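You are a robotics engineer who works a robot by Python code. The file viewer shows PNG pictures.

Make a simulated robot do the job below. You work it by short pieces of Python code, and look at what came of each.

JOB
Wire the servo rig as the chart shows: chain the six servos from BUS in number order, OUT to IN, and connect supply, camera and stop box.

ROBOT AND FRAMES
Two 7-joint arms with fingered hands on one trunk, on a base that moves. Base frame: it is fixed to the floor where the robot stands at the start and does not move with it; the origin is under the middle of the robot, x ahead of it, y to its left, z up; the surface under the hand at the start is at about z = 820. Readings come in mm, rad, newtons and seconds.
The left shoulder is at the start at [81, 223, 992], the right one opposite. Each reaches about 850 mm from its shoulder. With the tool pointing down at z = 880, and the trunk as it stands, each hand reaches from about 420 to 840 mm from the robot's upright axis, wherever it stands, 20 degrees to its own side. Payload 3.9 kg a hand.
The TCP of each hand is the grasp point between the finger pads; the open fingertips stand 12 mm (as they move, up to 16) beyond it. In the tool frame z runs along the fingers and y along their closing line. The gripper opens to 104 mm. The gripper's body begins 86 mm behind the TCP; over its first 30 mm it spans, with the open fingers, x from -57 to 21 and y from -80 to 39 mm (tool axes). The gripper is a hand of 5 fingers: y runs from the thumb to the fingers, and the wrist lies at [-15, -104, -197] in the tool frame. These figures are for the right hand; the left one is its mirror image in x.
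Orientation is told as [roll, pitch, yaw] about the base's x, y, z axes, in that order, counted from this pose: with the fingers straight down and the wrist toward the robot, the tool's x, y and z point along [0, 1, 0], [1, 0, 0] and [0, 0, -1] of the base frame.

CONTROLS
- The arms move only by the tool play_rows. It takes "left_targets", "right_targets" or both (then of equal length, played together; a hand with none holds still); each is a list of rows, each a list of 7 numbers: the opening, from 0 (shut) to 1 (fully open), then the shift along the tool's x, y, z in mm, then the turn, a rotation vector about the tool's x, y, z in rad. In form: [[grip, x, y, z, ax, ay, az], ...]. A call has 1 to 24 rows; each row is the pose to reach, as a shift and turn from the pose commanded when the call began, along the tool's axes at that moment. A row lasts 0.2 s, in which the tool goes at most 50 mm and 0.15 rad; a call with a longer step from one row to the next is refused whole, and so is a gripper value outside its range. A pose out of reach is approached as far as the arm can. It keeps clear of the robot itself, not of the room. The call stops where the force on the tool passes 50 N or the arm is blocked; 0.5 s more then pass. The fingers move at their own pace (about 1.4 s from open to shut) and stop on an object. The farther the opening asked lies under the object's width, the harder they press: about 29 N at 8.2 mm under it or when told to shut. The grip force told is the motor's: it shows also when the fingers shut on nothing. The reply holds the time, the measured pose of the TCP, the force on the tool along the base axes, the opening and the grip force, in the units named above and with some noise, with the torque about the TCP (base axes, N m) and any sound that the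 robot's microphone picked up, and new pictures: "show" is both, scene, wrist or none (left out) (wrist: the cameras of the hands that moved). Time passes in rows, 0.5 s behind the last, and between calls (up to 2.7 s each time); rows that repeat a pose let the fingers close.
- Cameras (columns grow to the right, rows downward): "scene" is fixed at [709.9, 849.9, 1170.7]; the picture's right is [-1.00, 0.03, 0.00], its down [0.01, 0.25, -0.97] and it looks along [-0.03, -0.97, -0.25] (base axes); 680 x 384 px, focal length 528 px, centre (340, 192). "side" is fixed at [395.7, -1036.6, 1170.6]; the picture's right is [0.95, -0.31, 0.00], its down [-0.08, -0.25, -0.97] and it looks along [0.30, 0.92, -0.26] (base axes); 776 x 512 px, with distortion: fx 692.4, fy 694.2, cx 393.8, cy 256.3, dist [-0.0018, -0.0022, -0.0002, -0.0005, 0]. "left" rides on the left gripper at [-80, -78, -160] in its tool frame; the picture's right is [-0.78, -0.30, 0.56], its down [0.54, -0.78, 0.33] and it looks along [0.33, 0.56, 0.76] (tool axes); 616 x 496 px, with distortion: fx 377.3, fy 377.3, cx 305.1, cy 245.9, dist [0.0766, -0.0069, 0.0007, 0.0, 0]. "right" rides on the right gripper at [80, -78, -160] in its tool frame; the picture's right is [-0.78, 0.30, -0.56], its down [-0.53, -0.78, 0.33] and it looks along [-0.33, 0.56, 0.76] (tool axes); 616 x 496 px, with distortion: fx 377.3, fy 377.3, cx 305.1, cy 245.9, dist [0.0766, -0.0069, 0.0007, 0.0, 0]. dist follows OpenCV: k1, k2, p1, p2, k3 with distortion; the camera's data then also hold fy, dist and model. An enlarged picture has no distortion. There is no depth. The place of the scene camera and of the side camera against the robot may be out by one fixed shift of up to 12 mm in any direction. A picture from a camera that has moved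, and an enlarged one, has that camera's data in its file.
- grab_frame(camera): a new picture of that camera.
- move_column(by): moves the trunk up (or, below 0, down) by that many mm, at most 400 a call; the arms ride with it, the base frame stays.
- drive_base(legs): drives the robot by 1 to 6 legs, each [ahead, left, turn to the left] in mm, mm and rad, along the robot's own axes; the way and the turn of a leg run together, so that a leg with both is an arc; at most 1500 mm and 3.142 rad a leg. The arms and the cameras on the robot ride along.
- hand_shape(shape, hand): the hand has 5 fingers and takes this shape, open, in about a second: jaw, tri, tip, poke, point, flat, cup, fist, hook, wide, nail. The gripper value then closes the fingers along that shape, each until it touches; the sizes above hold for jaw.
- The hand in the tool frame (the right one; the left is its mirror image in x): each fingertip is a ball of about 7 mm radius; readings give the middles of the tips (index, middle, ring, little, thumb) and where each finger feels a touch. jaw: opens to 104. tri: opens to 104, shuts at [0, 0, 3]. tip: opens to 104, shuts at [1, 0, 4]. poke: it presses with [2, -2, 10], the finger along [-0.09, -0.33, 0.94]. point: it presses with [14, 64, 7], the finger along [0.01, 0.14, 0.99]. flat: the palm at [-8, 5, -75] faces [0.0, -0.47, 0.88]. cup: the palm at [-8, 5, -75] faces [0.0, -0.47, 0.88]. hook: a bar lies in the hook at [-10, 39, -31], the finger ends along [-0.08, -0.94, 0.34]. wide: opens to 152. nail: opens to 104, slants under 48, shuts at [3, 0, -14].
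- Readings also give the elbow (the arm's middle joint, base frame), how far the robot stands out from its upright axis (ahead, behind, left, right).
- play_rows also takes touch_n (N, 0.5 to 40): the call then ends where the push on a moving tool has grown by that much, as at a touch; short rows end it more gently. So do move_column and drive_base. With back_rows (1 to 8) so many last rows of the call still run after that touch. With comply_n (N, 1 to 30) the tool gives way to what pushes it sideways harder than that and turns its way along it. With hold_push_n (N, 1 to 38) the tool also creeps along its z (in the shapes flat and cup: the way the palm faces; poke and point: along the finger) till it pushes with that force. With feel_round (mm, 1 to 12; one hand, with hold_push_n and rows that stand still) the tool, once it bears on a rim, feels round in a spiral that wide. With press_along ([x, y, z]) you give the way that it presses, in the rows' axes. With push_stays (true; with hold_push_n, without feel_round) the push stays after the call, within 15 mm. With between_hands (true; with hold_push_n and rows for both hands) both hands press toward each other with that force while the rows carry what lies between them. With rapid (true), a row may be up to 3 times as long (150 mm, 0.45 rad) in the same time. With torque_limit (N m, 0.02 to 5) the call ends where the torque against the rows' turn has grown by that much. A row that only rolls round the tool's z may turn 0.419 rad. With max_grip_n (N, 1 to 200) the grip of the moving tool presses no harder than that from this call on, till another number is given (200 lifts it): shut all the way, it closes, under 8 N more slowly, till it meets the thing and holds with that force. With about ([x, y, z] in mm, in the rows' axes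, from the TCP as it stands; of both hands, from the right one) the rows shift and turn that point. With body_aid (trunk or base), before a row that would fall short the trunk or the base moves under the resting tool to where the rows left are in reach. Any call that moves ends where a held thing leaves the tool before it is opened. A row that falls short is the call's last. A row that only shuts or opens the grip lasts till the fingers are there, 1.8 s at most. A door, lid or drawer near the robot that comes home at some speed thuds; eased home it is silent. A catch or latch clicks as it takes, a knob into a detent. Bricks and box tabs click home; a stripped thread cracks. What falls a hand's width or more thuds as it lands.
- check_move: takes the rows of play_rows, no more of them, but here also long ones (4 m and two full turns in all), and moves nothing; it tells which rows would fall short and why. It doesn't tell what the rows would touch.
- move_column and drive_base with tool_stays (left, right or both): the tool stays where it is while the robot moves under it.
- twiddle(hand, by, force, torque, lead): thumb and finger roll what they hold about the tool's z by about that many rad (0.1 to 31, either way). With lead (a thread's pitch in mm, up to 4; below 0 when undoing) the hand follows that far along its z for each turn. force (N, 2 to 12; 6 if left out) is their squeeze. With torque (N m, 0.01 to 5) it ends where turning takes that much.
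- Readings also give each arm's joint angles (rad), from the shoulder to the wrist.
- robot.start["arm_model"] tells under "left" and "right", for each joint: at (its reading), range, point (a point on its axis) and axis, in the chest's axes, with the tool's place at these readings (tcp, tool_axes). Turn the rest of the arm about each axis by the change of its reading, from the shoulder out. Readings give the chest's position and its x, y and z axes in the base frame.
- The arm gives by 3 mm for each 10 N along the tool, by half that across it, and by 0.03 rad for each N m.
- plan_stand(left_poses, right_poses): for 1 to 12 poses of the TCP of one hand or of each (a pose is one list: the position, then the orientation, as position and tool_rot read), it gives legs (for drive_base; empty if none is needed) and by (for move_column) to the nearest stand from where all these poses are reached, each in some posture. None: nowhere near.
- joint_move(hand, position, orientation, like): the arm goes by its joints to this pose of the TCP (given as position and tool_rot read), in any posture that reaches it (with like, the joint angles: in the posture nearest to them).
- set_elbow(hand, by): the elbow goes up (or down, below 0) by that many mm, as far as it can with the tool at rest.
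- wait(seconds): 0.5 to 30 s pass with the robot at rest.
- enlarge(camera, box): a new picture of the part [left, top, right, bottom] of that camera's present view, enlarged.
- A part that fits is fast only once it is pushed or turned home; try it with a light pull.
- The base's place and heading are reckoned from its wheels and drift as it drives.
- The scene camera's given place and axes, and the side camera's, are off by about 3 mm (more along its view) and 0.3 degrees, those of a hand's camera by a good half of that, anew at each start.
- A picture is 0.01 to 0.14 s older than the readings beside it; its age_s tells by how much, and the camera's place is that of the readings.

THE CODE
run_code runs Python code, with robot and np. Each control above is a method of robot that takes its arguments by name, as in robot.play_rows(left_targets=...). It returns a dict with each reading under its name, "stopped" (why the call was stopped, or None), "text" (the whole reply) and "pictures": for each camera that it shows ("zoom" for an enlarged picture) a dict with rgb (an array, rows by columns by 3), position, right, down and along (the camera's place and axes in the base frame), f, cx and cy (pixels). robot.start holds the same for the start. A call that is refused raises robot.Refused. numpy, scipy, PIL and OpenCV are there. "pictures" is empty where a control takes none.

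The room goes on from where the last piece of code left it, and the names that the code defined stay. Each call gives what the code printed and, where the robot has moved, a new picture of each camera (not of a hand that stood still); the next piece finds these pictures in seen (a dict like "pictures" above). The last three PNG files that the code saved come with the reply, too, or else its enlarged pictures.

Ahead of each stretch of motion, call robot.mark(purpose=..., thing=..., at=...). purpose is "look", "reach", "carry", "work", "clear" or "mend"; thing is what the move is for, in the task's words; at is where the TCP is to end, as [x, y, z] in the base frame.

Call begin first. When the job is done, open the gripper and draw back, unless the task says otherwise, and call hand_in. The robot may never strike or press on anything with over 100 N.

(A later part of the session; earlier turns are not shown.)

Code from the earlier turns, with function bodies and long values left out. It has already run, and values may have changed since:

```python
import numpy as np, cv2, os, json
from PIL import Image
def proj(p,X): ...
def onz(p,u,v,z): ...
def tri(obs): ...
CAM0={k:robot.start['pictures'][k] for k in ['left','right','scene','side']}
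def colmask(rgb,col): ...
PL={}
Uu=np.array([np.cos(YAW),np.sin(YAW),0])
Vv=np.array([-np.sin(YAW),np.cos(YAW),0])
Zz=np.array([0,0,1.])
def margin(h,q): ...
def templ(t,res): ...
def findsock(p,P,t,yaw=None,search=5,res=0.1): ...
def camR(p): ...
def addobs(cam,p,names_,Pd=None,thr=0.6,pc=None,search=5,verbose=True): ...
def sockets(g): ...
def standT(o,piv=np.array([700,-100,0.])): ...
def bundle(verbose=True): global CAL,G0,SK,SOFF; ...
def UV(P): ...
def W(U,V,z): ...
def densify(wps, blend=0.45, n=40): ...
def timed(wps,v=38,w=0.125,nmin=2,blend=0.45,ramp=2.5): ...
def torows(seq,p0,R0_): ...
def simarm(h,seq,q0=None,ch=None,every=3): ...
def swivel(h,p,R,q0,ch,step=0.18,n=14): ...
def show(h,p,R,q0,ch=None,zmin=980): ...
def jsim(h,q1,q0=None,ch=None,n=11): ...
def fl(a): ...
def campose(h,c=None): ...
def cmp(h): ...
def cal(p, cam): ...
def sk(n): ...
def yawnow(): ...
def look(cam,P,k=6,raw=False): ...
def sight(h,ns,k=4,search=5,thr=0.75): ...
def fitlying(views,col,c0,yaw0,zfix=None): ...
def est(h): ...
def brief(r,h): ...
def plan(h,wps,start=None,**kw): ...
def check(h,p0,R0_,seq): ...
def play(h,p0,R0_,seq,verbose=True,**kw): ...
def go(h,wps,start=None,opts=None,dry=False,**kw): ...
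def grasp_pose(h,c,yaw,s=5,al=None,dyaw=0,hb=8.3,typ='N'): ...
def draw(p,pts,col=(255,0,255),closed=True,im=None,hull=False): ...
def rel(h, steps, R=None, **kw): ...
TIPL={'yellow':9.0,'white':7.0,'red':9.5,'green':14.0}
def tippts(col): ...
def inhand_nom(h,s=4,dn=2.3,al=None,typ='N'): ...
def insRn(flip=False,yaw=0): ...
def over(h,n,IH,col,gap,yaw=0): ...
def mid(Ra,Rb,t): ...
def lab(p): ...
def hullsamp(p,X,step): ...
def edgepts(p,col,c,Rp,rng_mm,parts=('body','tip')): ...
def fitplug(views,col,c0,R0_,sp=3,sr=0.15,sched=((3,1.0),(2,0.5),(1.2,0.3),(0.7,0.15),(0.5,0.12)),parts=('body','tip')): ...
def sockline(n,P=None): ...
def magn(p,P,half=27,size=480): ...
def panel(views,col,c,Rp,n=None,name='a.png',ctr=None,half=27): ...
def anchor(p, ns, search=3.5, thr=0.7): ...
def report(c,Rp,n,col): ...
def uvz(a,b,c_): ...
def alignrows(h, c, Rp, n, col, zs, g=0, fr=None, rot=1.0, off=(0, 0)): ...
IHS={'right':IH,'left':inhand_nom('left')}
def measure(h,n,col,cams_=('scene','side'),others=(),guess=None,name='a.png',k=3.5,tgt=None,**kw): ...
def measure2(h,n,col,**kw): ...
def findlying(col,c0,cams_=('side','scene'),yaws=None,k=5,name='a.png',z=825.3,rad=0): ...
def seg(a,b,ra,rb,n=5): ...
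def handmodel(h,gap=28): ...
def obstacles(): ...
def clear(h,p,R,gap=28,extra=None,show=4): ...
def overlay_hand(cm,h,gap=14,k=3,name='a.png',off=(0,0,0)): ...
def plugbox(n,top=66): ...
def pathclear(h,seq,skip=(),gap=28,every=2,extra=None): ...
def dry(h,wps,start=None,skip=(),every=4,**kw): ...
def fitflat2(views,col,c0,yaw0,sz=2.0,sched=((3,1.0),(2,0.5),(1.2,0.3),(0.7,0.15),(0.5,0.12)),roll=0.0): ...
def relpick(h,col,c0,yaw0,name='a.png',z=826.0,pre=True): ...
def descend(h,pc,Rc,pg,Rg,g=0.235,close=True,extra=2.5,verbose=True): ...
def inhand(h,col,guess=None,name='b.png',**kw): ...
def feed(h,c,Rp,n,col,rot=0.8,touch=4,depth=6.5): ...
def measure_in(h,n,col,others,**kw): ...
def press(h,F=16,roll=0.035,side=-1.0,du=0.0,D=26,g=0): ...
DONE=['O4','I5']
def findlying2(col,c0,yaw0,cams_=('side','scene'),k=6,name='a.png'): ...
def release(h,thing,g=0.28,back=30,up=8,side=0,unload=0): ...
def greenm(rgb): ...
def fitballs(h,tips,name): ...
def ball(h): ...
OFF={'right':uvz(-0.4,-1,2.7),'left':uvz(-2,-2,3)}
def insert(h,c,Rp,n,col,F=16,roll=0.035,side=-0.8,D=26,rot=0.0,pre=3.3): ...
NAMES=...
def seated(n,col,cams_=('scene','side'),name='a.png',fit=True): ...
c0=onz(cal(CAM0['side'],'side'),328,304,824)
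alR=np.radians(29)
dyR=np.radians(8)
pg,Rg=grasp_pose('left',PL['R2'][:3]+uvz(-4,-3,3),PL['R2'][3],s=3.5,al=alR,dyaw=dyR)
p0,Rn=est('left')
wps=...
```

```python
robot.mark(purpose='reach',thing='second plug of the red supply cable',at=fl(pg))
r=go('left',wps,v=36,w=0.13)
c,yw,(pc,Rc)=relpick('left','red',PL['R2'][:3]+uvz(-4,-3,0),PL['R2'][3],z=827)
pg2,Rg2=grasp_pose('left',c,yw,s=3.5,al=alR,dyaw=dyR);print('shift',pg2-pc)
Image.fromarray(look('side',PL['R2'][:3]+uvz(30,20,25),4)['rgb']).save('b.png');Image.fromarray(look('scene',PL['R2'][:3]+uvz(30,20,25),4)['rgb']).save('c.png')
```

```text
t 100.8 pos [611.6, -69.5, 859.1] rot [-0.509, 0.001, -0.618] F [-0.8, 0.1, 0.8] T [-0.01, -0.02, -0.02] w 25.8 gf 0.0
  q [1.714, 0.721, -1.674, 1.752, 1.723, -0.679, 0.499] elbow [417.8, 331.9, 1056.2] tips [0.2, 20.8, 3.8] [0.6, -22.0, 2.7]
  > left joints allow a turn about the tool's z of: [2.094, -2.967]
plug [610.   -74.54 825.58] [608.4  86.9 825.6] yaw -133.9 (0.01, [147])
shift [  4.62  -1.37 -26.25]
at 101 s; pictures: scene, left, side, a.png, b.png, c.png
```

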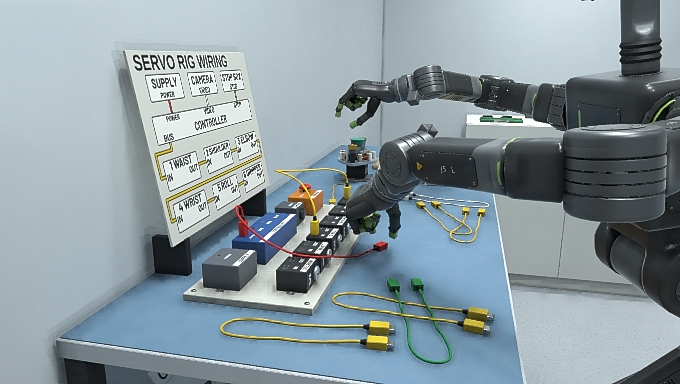

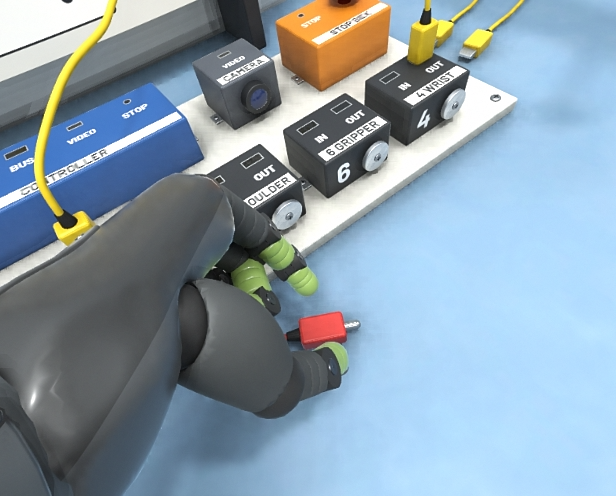

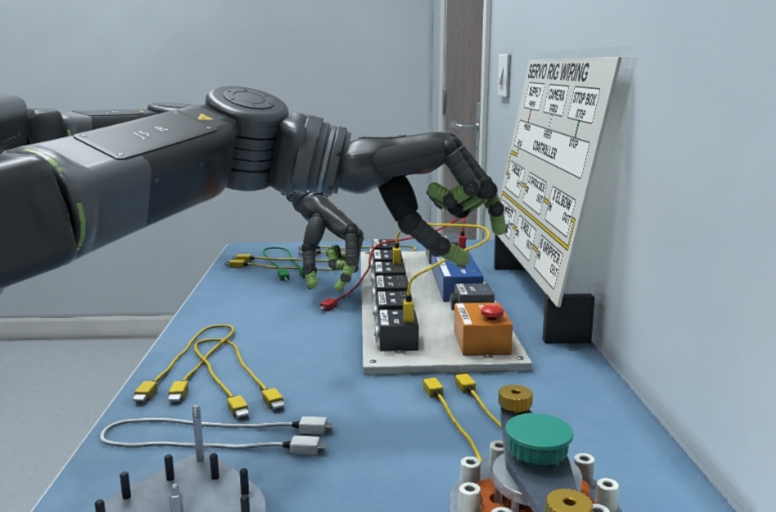

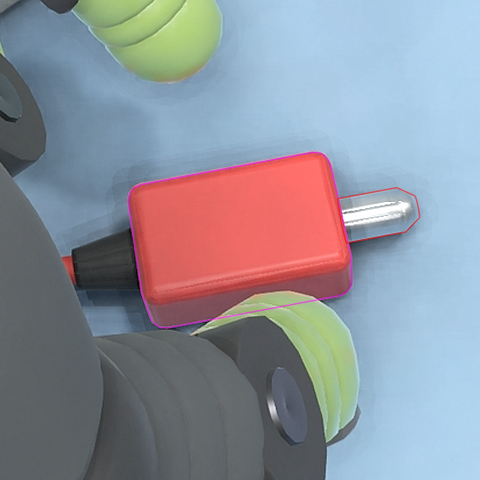

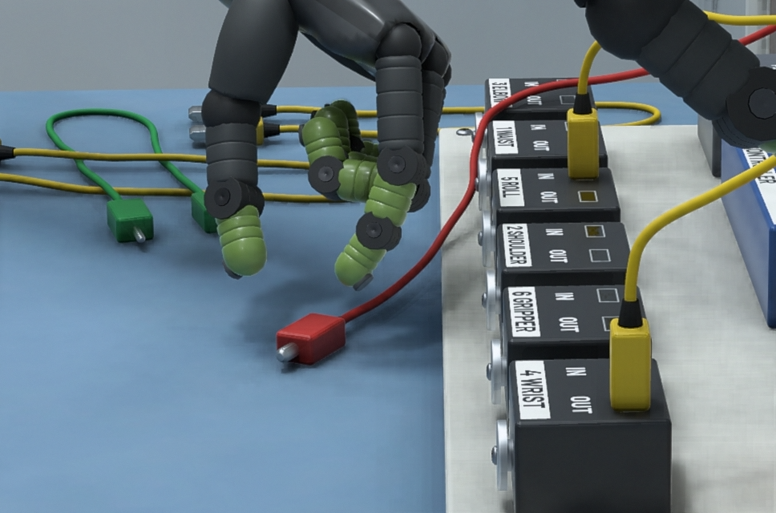

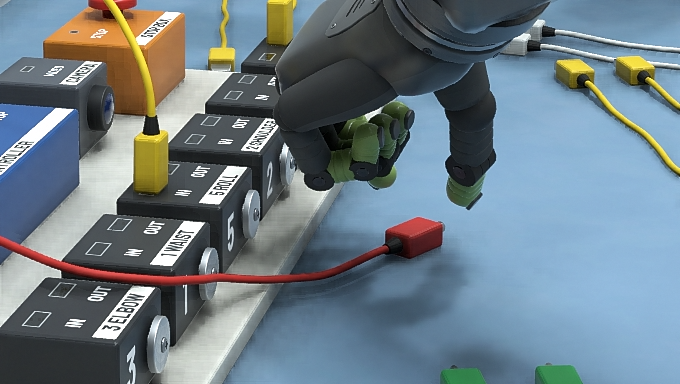

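```python
r=descend('left',pc,Rc,pg2+Rg2[:,1]*0.5,Rg2,g=0.235)
IHS['left']=inhand('left','red',guess=inhand_nom('left',al=alR))
pi_,Ri=over('left','SUP',inhand_nom('left',s=4,al=alR),'red',8);pi_=pi_+uvz(-1.5,-4,2)
p0,Rn=est('left')
wps=[(p0+uvz(-12,0,55),Rn,0),(W(640,250,960),mid(Rn,Ri,0.55),0),(W(750,335,975),Ri,0),(pi_+[0,0,35],Ri,0),(pi_,Ri,0)]
seq=dry('left',wps,v=33,w=0.118,every=3);print(clear('left',pi_-[0,0,19],Ri,14,plugbox('POW')))
```

```text
t 105.0 pos [616.0, -70.2, 833.3] rot [-0.508, 0.002, -0.624] F [0.7, -0.3, 0.2] T [0.0, -0.01, 0.02] w 7.7 gf 29.5
  q [1.679, 0.7, -1.696, 1.714, 1.726, -0.642, 0.45] elbow [418.7, 323.5, 1045.3] tips [-1.1, 9.9, 4.1] [0.2, -13.8, 3.3]
  > left_touch: [[-1.0, 6.9, 3.8], -, -, -, [-0.2, -9.6, 3.4]]
  > left joints allow a turn about the tool's z of: [2.094, -2.967]
  > a touch in row 11; it went on from row 12
in hand [-2.46 -1.96 10.28] rot vs 40deg grasp [ 6.22 -7.5   3.2 ] (0.02, [112])
23 rows; every row is in reach
0 [613. -69. 843.] [ 1.69  0.7  -1.69  1.72  1.73 -0.65  0.46] m 0.79 el [ 420.  326. 1050.] err 0.0 0.0
3 [617. -42. 901.] [ 1.79  0.78 -1.64  1.78  1.76 -0.75  0.33] m 0.74 el [ 405.  345. 1077.] err 0.0 0.0
6 [644.   5. 924.] [ 1.81  0.86 -1.58  1.77  1.77 -0.77 -0.05] m 0.75 el [ 386.  365. 1080.] err 0.0 0.0
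9 [672.  49. 947.] [ 1.79  0.93 -1.51  1.74  1.81 -0.77 -0.48] m 0.78 el [ 368.  381. 1076.] err 0.0 0.0
12 [711.  83. 962.] [ 1.73  0.96 -1.42  1.64  1.89 -0.76 -0.96] m 0.87 el [ 362.  386. 1065.] err 0.0 0.0
15 [761. 107. 969.] [ 1.63  0.91 -1.3   1.47  2.01 -0.77 -1.52] m 0.85 el [ 373.  377. 1046.] err 0.0 0.0
18 [824. 118. 968.] [ 1.54  0.76 -1.16  1.15  2.13 -0.86 -2.11] m 0.73 el [ 404.  342. 1023.] err 0.0 0.0
21 [875.  86. 919.] [ 1.5   0.53 -1.14  0.82  2.16 -0.88 -2.31] m 0.69 el [ 444.  279. 1005.] err 0.0 0.0
22 [875.  86. 909.] [ 1.49  0.53 -1.13  0.81  2.16 -0.87 -2.33] m 0.67 el [ 444.  278. 1000.] err 0.0 0.0
clear [('servo5', 18.3, 0, [28, 24, -44]), ('servo2', 18.6, 0, [11, 32, -41]), ('plate', 19.4, 0, [28, 24, -32]), ('supply', 27.5, 22, [-1, -14, 5]), ('plugI5', 38.5, 0, [42, 22, -85]), ('servo1', 40.2, 0, [42, 22, -85])]
[('supply', 8.5, [-1, -14, 5]), ('ctrl', 40.1, [-4, 31, -34]), ('plugPOW', 46.9, [11, 32, -28]), ('servo3', 47.5, [-8, 22, -85])]
at 105 s; pictures: scene, left, side, b.png
```

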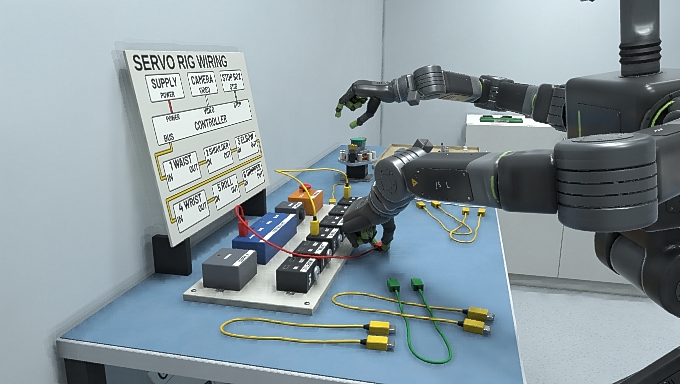

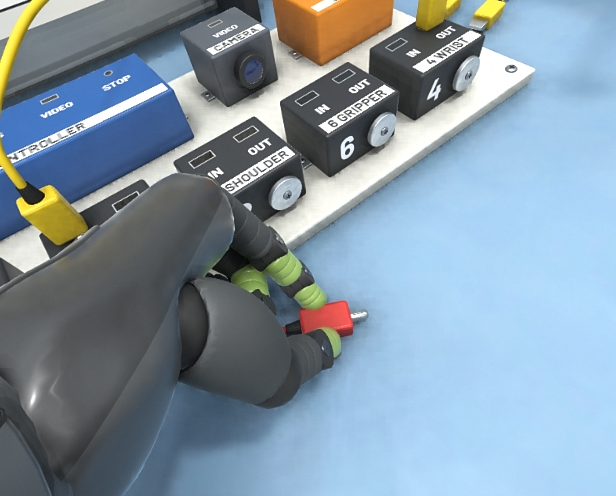

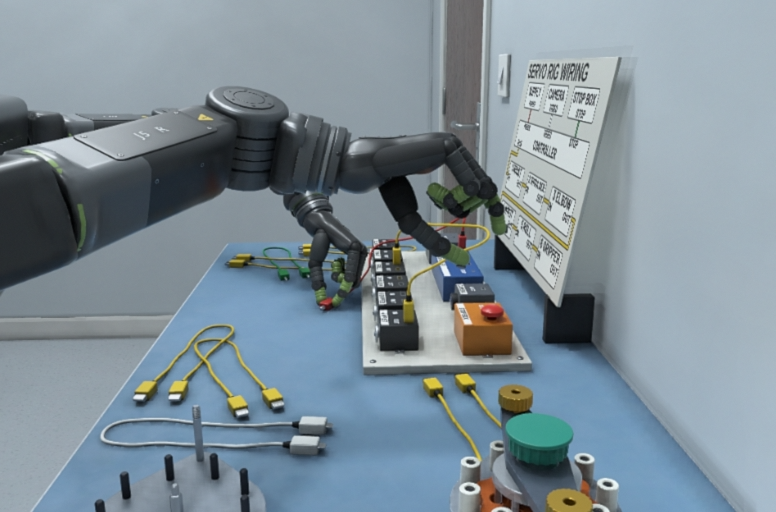

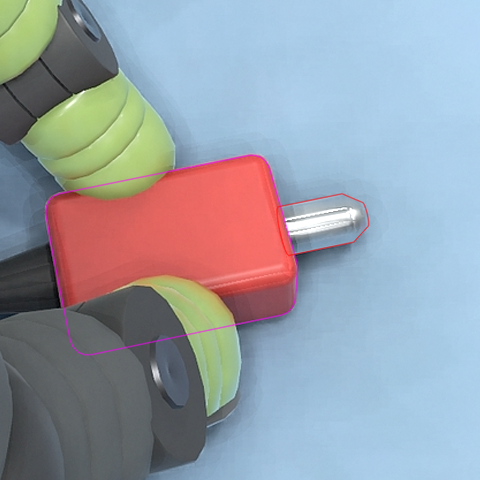

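```python
robot.mark(purpose='carry',thing='red plug to SUPPLY POWER',at=fl(pi_-[0,0,18]))
r=go('left',wps,v=33,w=0.118)
IHS['left']=inhand('left','red')
c,Rp,ih,va=measure('left','SUP','red')
```

```text
t 110.0 pos [874.5, 85.9, 908.8] rot [1.065, -0.002, -1.834] F [0.8, 0.4, 0.0] T [-0.02, 0.03, -0.01] w 7.2 gf 28.6
  q [1.477, 0.532, -1.108, 0.827, 2.14, -0.878, -2.325] elbow [441.9, 278.4, 998.2] tips [-1.1, 9.9, 4.1] [-2.5, -13.8, 3.1]
  > left_touch: [[-0.9, 6.4, 4.0], -, -, -, [-2.3, -8.9, 2.8]]
  > left joints allow a turn about the tool's z of: [3.491, -6.283]
in hand [-3.72 -1.87 10.11] rot vs 40deg grasp [  5.13 -10.8   -1.64] (0.02, [110])
anchor ([2.1, 3.0, -0.5], {'SUP': 0.79}) fit (0.08, [112, 97, 59]) moved [ 2.11 -1.73 -0.29]
tip - socket (u,v,z) [0.6  2.11 7.66] tilt about (u,v,z) deg [1.91 0.19 4.4 ]
in hand [-2.78 -0.75 12.43] [  4.86 -11.35  -0.96]
at 110 s; pictures: scene, left, side, b.png, a.png
```

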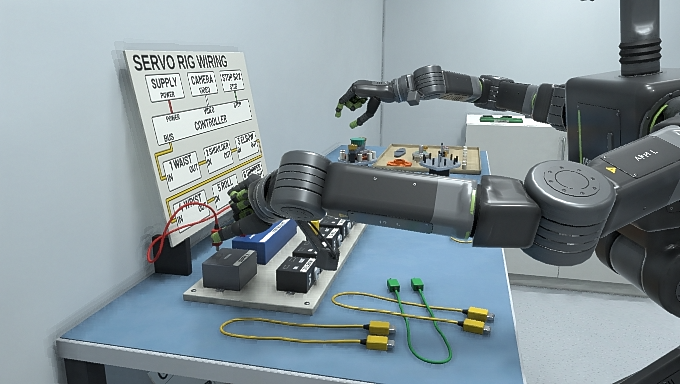

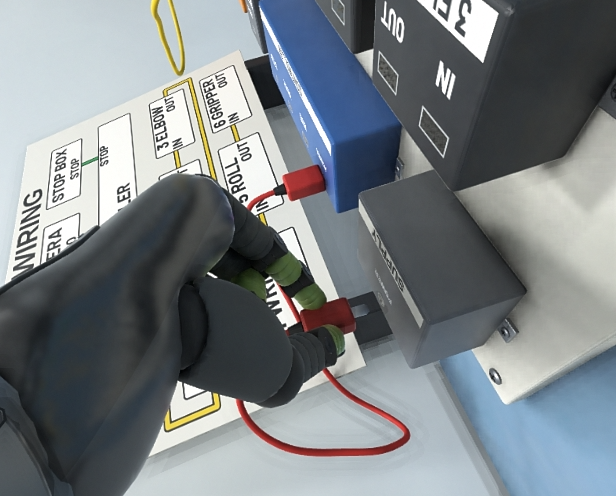

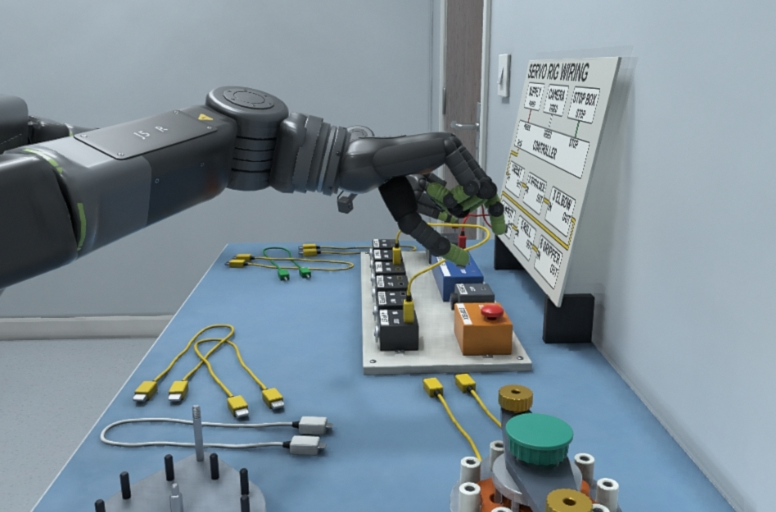

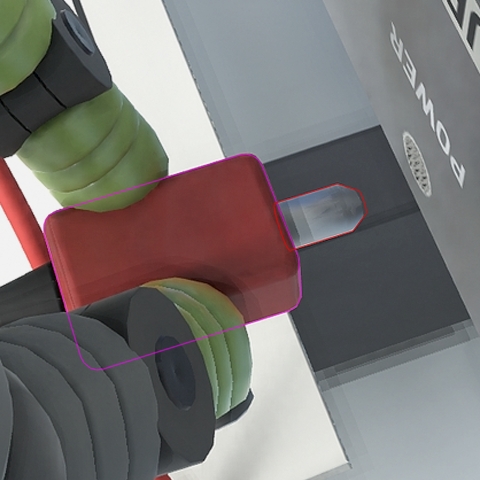

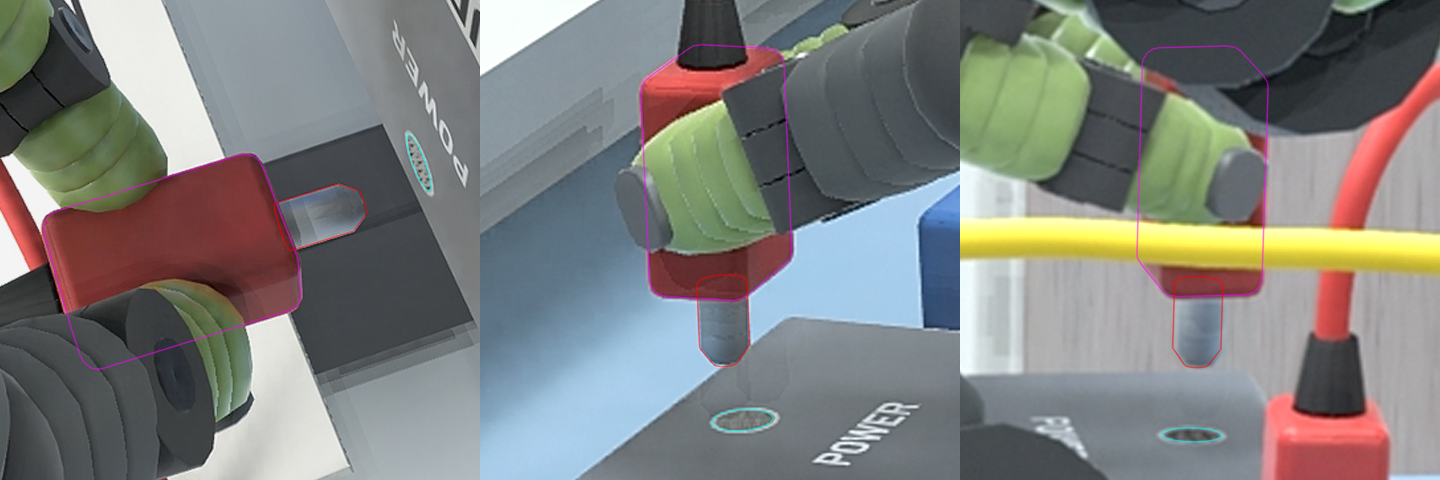

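```python
def insert(h,c,Rp,n,col,F=16,roll=0.07,side=-0.8,D=24,rot=1.0,pre=3.3,du=0):
    sg=1 if h=='right' else -1;z0=(c+Rp[:,0]*(13+TIPL[col]))[2]-sk(n)[2]
    if z0>4: zs=[z0*0.75,max(2.5,z0*0.45),2.0,0.8];fr=[0.5,0.9]
    else: zs=[z0-0.3,min(z0-1,0.8)];fr=[0.8]
    zs+=list(np.arange(-0.7,-pre-0.7,-1.5));st=alignrows(h,c,Rp,n,col,zs,fr=fr,rot=rot);g,d0,rv0=st[-1]
    for d in np.arange(2,D+0.1,2.0):
        f=min(1,d/10);st.append((0,d0+uvz(du*f,sg*side*f,-d),rv0+uvz(sg*roll*f,0,0)))
    robot.mark(purpose='work',thing='push the %s plug into %s'%(col,NAMES[n]),at=fl(est(h)[0]-[0,0,z0+TIPL[col]]))
    return rel(h,st[:24],touch_n=F)
IHS['left']=ih
r=insert('left',c,Rp,'SUP','red')
c,Rp=measure_in('left','SUP','red',[],cams_=('scene',))
```

```text
STOPPED: stopped in row 19 (left hand): the force on the tool changed by as much as was asked; the commanded pose now lies on the row's line, as far along as the tool got
t 114.6 pos [874.0, 85.0, 889.3] rot [1.081, -0.106, -1.837] F [-2.8, 1.4, 5.7] T [-0.06, 0.05, -0.03] w 7.2 gf 29.3
  q [1.4, 0.499, -1.004, 0.752, 2.203, -0.908, -2.414] elbow [443.5, 270.7, 976.9] tips [-1.4, 11.1, 4.6] [0.5, -12.2, 1.5]
  > left_touch: [[-0.8, 6.8, 3.9], -, -, -, [-0.4, -8.9, 1.9]]
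  > left joints allow a turn about the tool's z of: [1.745, -6.283]
  > heard: snap
  > stopped in row 19 (left hand): the force on the tool changed by as much as was asked; the commanded pose now lies on the row's line, as far along as the tool got
anchor None fit (0.18, [75, 50])
tip - socket (u,v,z) [-1.48 -1.42 -8.51] tilt about (u,v,z) deg [-5.48  2.93  1.05]
at 115 s; pictures: scene, left, side, a.png
```

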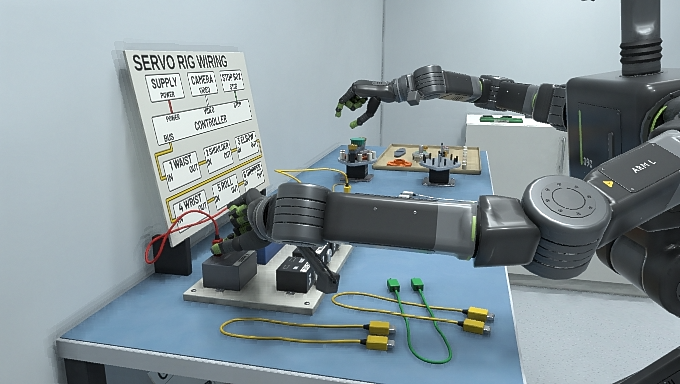

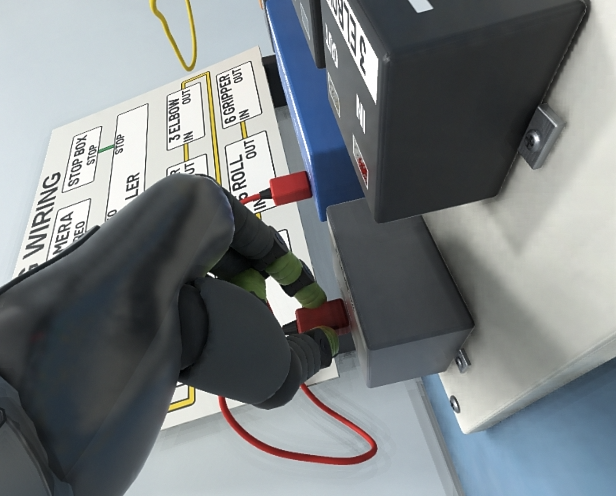

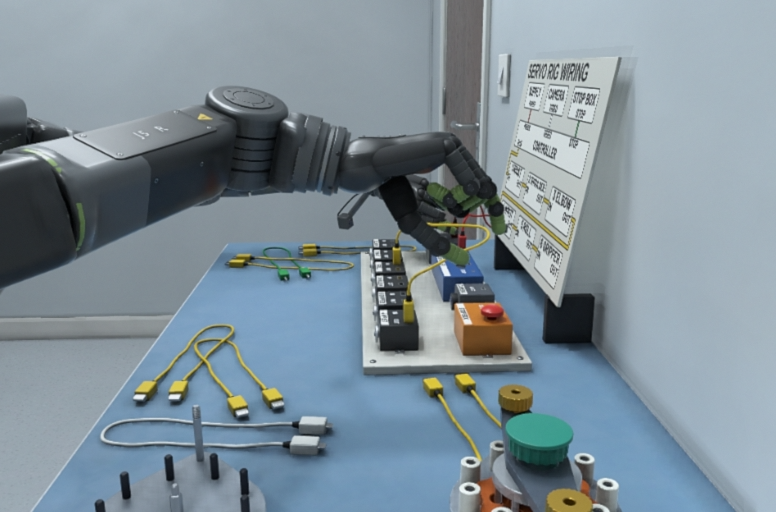

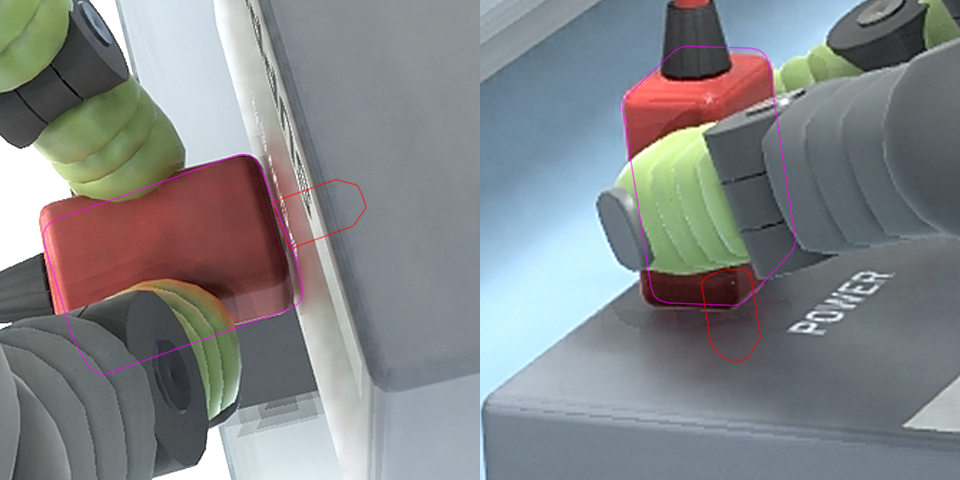

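```python
r=release('left','red plug in SUPPLY POWER',unload=4,back=32,up=14)
DONE.append('SUP');seated('SUP','red')
def carve(col,lo,hi,views,step=2.5,dil=1):
    g=[np.arange(a,b,step) for a,b in zip(lo,hi)];Q=np.stack(np.meshgrid(*g,indexing='ij'),-1).reshape(-1,3);X=Q[:,:1]*Uu+Q[:,1:2]*Vv+Q[:,2:]*Zz
    for p in views:
        m=cv2.dilate((colmask(p['rgb'],col)>0.08).astype(np.uint8),np.ones((2*dil+1,)*2,np.uint8));uv=proj(p,X).astype(int);h,w=m.shape
        ins=(uv[:,0]>=0)&(uv[:,0]<w)&(uv[:,1]>=0)&(uv[:,1]<h);ok=np.zeros(len(X),bool);ok[ins]=m[uv[ins,1],uv[ins,0]]>0;X,Q=X[ok],Q[ok]
    return Q
vs=[look('scene',W(780,30,930),3),look('side',W(780,30,930),3)]
Image.fromarray(vs[0]['rgb']).save('b.png');Image.fromarray(vs[1]['rgb']).save('c.png')
sc=cal(CAM0['scene'],'scene');sd=cal(CAM0['side'],'side')
print(UV(tri([(sc,277,170),(sd,489,232)])[0]))
```

```text
t 116.1 pos [848.8, 94.7, 919.1] rot [1.07, -0.102, -1.832] F [0.0, 0.2, -0.1] T [-0.04, -0.01, -0.03] w 31.3 gf 0.1
  q [1.398, 0.634, -1.023, 0.995, 2.155, -0.862, -2.246] elbow [422.6, 307.4, 980.5] tips [0.1, 22.0, 4.5] [0.9, -22.7, 2.9]
  > left joints allow a turn about the tool's z of: [3.665, -6.283]
SUP gap under body -0.02 offset [ 0.27 -0.29] (0.02, [126, 87])
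[838.2  28.3 945.6]
at 116 s; pictures: scene, left, side, a.png, b.png, c.png
```

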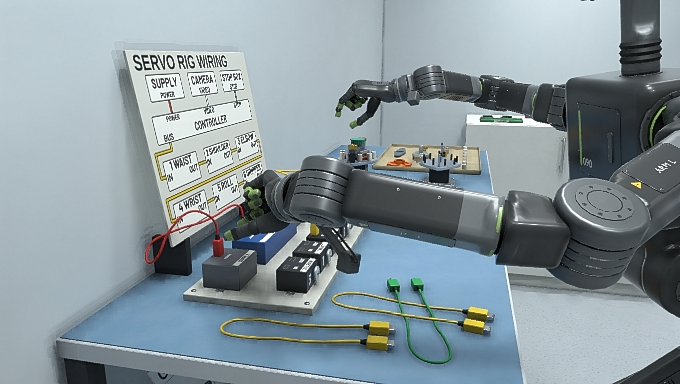

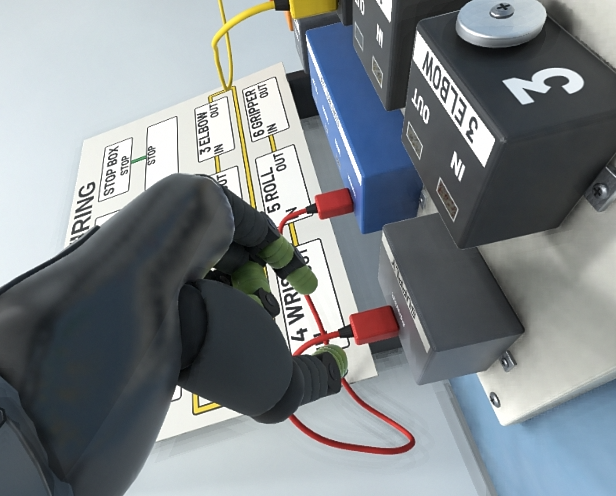

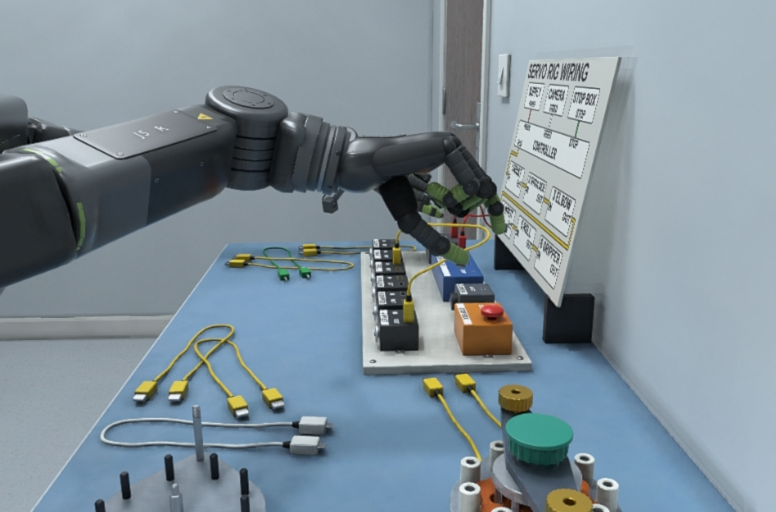

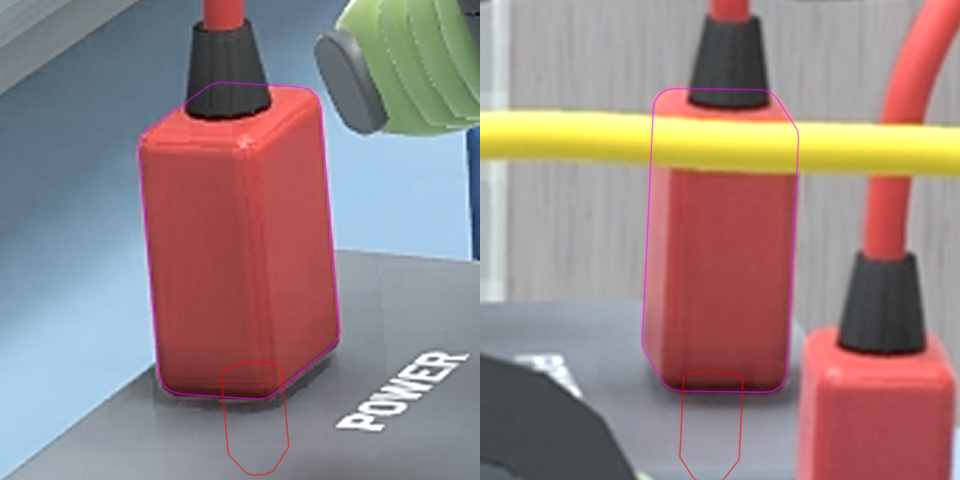

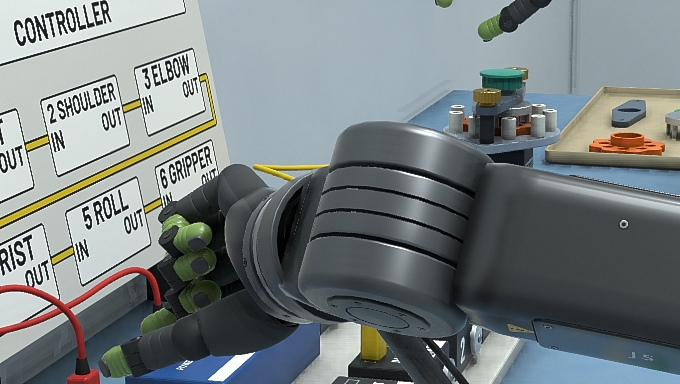

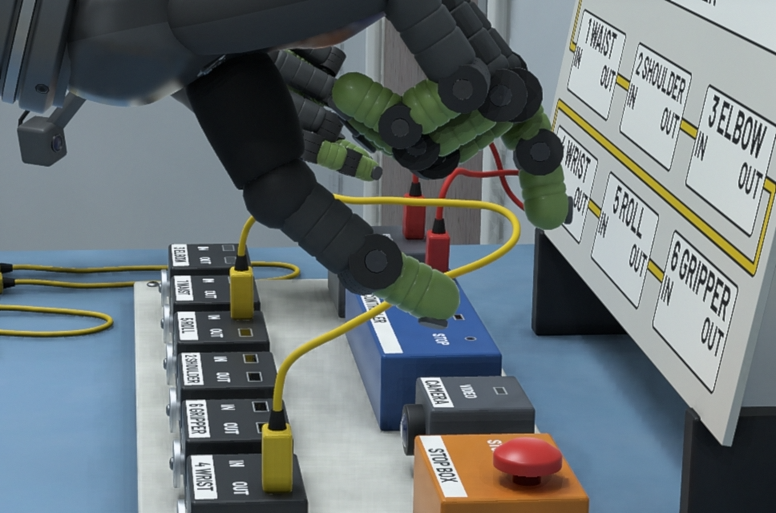

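```python
PL['G1']=findlying2('green',PL['G1'][:3]+[2,1,-1.5],np.radians(-87));PL['G2']=findlying2('green',PL['G2'][:3]+[2,1,-1.5],np.radians(-89),name='b.png')
pg,Rg=grasp_pose('left',PL['G1'][:3]+uvz(-4,-3,2.5),PL['G1'][3],s=4,al=np.radians(38))
p0,Rn=est('left')
wps=[(p0+uvz(-55,0,50),mid(Rn,Rg,0.08),0.28),(W(630,290,960),mid(Rn,Rg,0.7),0.27),(pg+uvz(0,0,65),Rg,0.26),(pg+uvz(0,0,26),Rg,0.26)]
seq=dry('left',wps,v=36,w=0.13,every=3,skip=['SUP'])
```

```text
plug [612.78 102.6  824.07] UV [564.9 258.7 824.1] yaw -86.1 rel rig -71.0 (0.11, [71, 99])
plug [575.45 100.31 824.65] UV [529.4 246.7 824.7] yaw -88.5 rel rig -73.4 (0.13, [82, 93])
22 rows; every row is in reach
0 [841.  97. 925.] [ 1.4   0.66 -1.03  1.05  2.15 -0.84 -2.18] m 0.71 el [416. 317. 985.] err 0.0 0.0
3 [785. 110. 968.] [ 1.47  0.89 -1.14  1.4   2.08 -0.68 -1.64] m 0.78 el [ 374.  372. 1012.] err 0.0 0.0
6 [756. 112. 965.] [ 1.56  0.99 -1.29  1.57  1.95 -0.54 -1.07] m 0.91 el [ 353.  392. 1033.] err 0.0 0.0
9 [727. 113. 963.] [ 1.69  1.07 -1.46  1.7   1.74 -0.48 -0.43] m 0.81 el [ 334.  406. 1056.] err 0.0 0.0
12 [698. 115. 960.] [ 1.77  1.12 -1.54  1.81  1.55 -0.53  0.15] m 0.71 el [ 318.  416. 1068.] err 0.0 0.0
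15 [663. 114. 942.] [ 1.77  1.19 -1.57  1.92  1.41 -0.6   0.65] m 0.59 el [ 299.  426. 1067.] err 0.0 0.0
18 [622. 110. 910.] [ 1.72  1.26 -1.59  2.04  1.32 -0.65  1.08] m 0.47 el [ 278.  435. 1059.] err 0.0 0.0
21 [608. 109. 859.] [ 1.62  1.27 -1.64  2.07  1.19 -0.57  1.26] m 0.44 el [ 273.  437. 1047.] err 0.0 0.0
clear [('supply', 41.0, 0, [-1, -22, 5]), ('ctrl', 64.6, 0, [-1, 21, 6]), ('plugPOW', 66.8, 0, [-1, 21, 6]), ('servo3', 70.3, 0, [0, -36, -24]), ('plate', 73.4, 21, [-2, 24, -2]), ('servo1', 77.6, 0, [-4, 34, -34])]
at 116 s; pictures: scene, side, a.png, b.png
```

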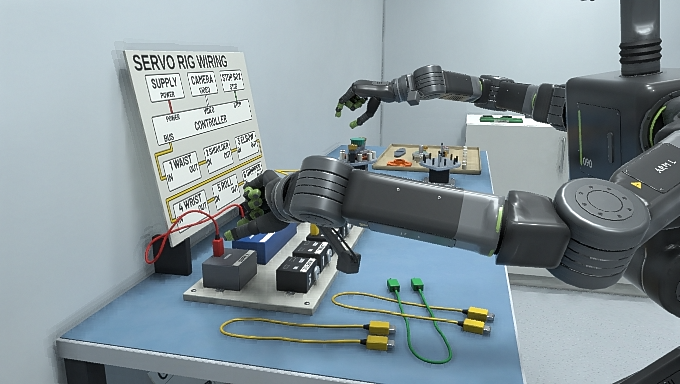

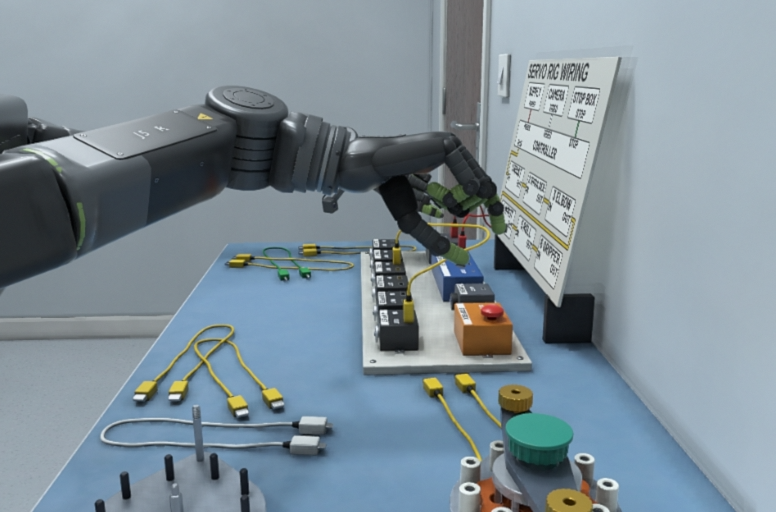

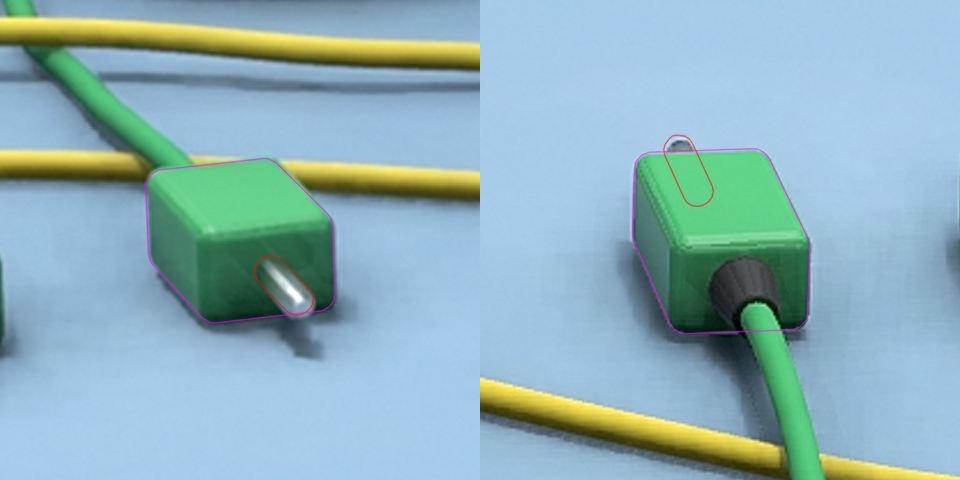

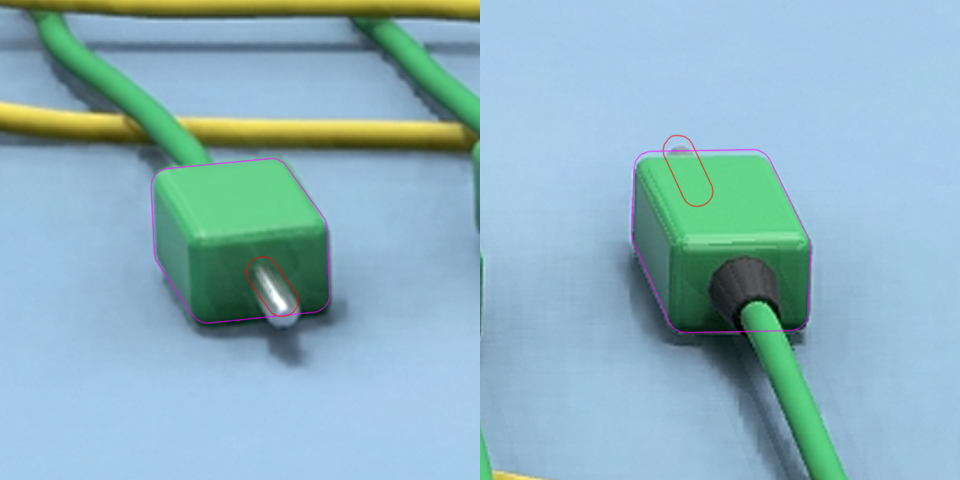

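```python
alG=np.radians(36)
pg,Rg=grasp_pose('left',PL['G1'][:3]+uvz(-4,-3,2.5),PL['G1'][3],s=4,al=alG)
wps=[(p0+uvz(-55,0,50),mid(Rn,Rg,0.08),0.28),(W(630,290,960),mid(Rn,Rg,0.7),0.27),(pg+uvz(0,0,65),Rg,0.26),(pg+uvz(0,0,26),Rg,0.26)]
robot.mark(purpose='reach',thing='first plug of the green stop cable',at=fl(pg))
r=go('left',wps,v=36,w=0.13)
c,yw,(pc,Rc)=relpick('left','green',PL['G1'][:3]+uvz(-4,-3,0),PL['G1'][3],z=827)
pg2,Rg2=grasp_pose('left',c,yw,s=4,al=alG);print('shift',pg2-pc)
```

```text
t 121.5 pos [608.4, 108.6, 857.2] rot [-0.633, 0.0, 0.061] F [0.2, -0.6, -0.5] T [0.02, -0.01, 0.03] w 25.9 gf 0.0
  q [1.667, 1.262, -1.676, 2.07, 1.185, -0.599, 1.265] elbow [275.7, 433.2, 1053.3] tips [-0.7, 21.3, 4.4] [-0.5, -22.5, 2.8]
  > left joints allow a turn about the tool's z of: [0.175, -2.967]
plug [610.37  99.46 824.45] [563.4 255.  824.4] yaw -87.2 (0.07, [142])
shift [  1.19  -1.5  -26.04]
at 122 s; pictures: scene, left, side, a.png
```

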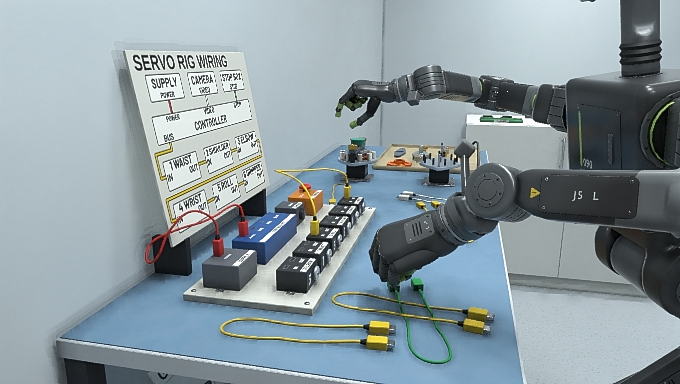

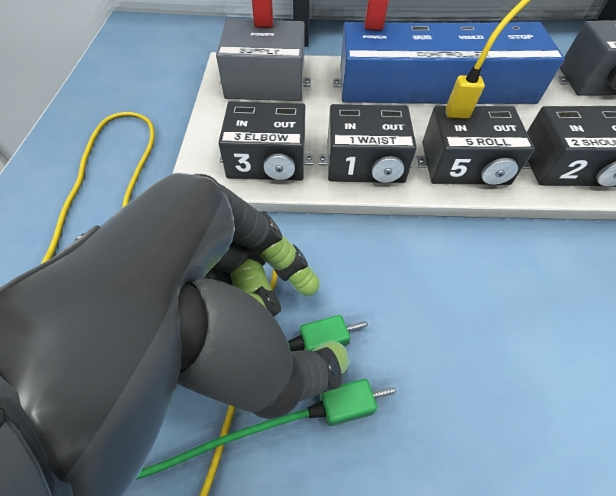

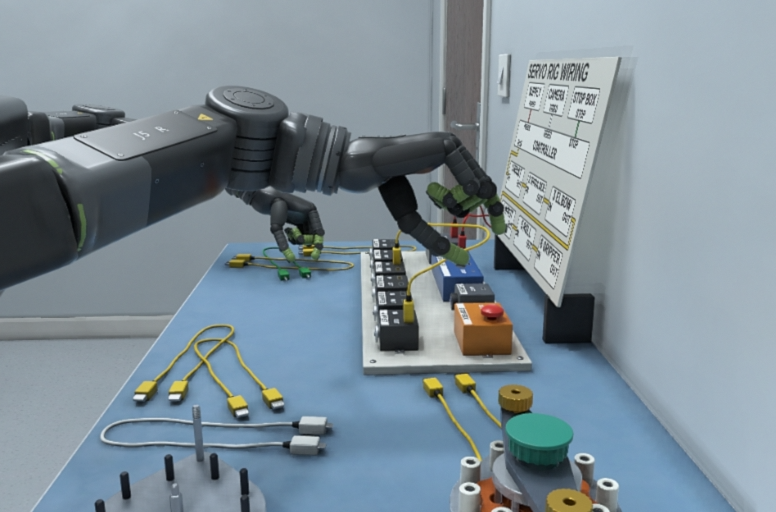

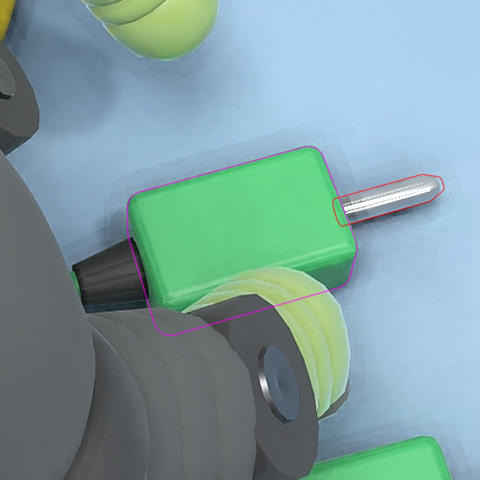

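```python
r=descend('left',pc,Rc,pg2+Rg2[:,1]*1.0,Rg2,g=0.225)
IHS['left']=inhand('left','green',guess=inhand_nom('left',al=alG))
OFF['left']=uvz(-1.8,-5.8,2)
pi_,Ri=over('left','STP',inhand_nom('left',s=5,al=alG),'green',8);pi_=pi_+OFF['left']
p0,Rn=est('left')
wps=[(p0+uvz(2,-12,22),Rn,0),(W(590,120,870),mid(Rn,Ri,0.2),0),(W(670,85,985),mid(Rn,Ri,0.7),0),(W(815,93,990),Ri,0),(pi_+[0,0,30],Ri,0),(pi_,Ri,0)]
seq=dry('left',wps,v=34,w=0.125,every=3);print(clear('left',pi_-[0,0,23],Ri,14,plugbox('I5')))
```

```text
t 125.4 pos [610.6, 106.2, 830.8] rot [-0.633, 0.002, 0.051] F [0.4, -0.3, 0.0] T [0.01, 0.0, 0.03] w 11.8 gf 13.0
  q [1.607, 1.243, -1.686, 2.044, 1.124, -0.546, 1.279] elbow [281.6, 431.9, 1040.8] tips [-1.5, 12.8, 4.1] [-0.9, -11.6, 2.2]
  > left_touch: [[-0.8, 9.6, 3.5], -, -, -, [-1.0, -6.7, 2.9]]
  > left joints allow a turn about the tool's z of: [0.175, -2.443]
  > a touch in row 12; it went on from row 13
in hand [-2.53  0.71 10.21] rot vs 40deg grasp [ 4.61 -1.86 -1.55] (0.03, [124])
24 rows; every row is in reach
0 [609. 103. 840.] [ 1.62  1.24 -1.68  2.06  1.13 -0.57  1.29] m 0.46 el [ 283.  433. 1043.] err 0.0 0.0
3 [604.  21. 863.] [ 1.64  1.05 -1.64  2.15  0.85 -0.71  1.43] m 0.37 el [ 337.  404. 1042.] err 0.0 0.0
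6 [611. -44. 886.] [ 1.71  0.85 -1.65  2.14  0.73 -0.77  1.31] m 0.38 el [ 388.  363. 1053.] err 0.0 0.0
9 [632. -62. 922.] [ 1.86  0.78 -1.71  2.06  0.81 -0.68  0.99] m 0.45 el [ 403.  345. 1088.] err 0.0 0.0
12 [653. -80. 958.] [ 2.01  0.7  -1.81  1.97  0.94 -0.55  0.62] m 0.55 el [ 412.  325. 1128.] err 0.0 0.0
15 [693. -96. 982.] [ 2.18  0.57 -1.99  1.78  1.23 -0.31  0.12] m 0.57 el [ 418.  291. 1176.] err 0.0 0.0
18 [ 762. -112.  988.] [ 2.03  0.46 -1.85  1.45  1.91 -0.37 -1.01] m 0.71 el [ 448.  257. 1143.] err 0.0 0.0
21 [ 817. -124.  948.] [ 1.79  0.34 -1.62  1.13  2.02 -0.53 -1.6 ] m 0.74 el [ 473.  218. 1076.] err 0.0 0.0
23 [ 818. -124.  915.] [ 1.73  0.33 -1.63  1.13  2.01 -0.49 -1.64] m 0.73 el [ 474.  218. 1057.] err 0.0 0.0
clear [('ctrl', 33.0, 23, [-1, -14, 5]), ('camera', 50.7, 23, [-1, 14, 6]), ('servo2', 54.9, 7, [-1, 14, 6]), ('servo5', 57.2, 7, [-1, 14, 6]), ('plate', 58.5, 5, [-1, 14, 6]), ('plugI5', 62.3, 23, [0, -38, -66])]
[('ctrl', 10.0, [-1, -14, 5]), ('camera', 34.7, [-2, 23, -15]), ('plugI5', 44.9, [4, -52, -115]), ('plate', 50.0, [-1, -14, 5])]
at 125 s; pictures: scene, left, side, b.png
```

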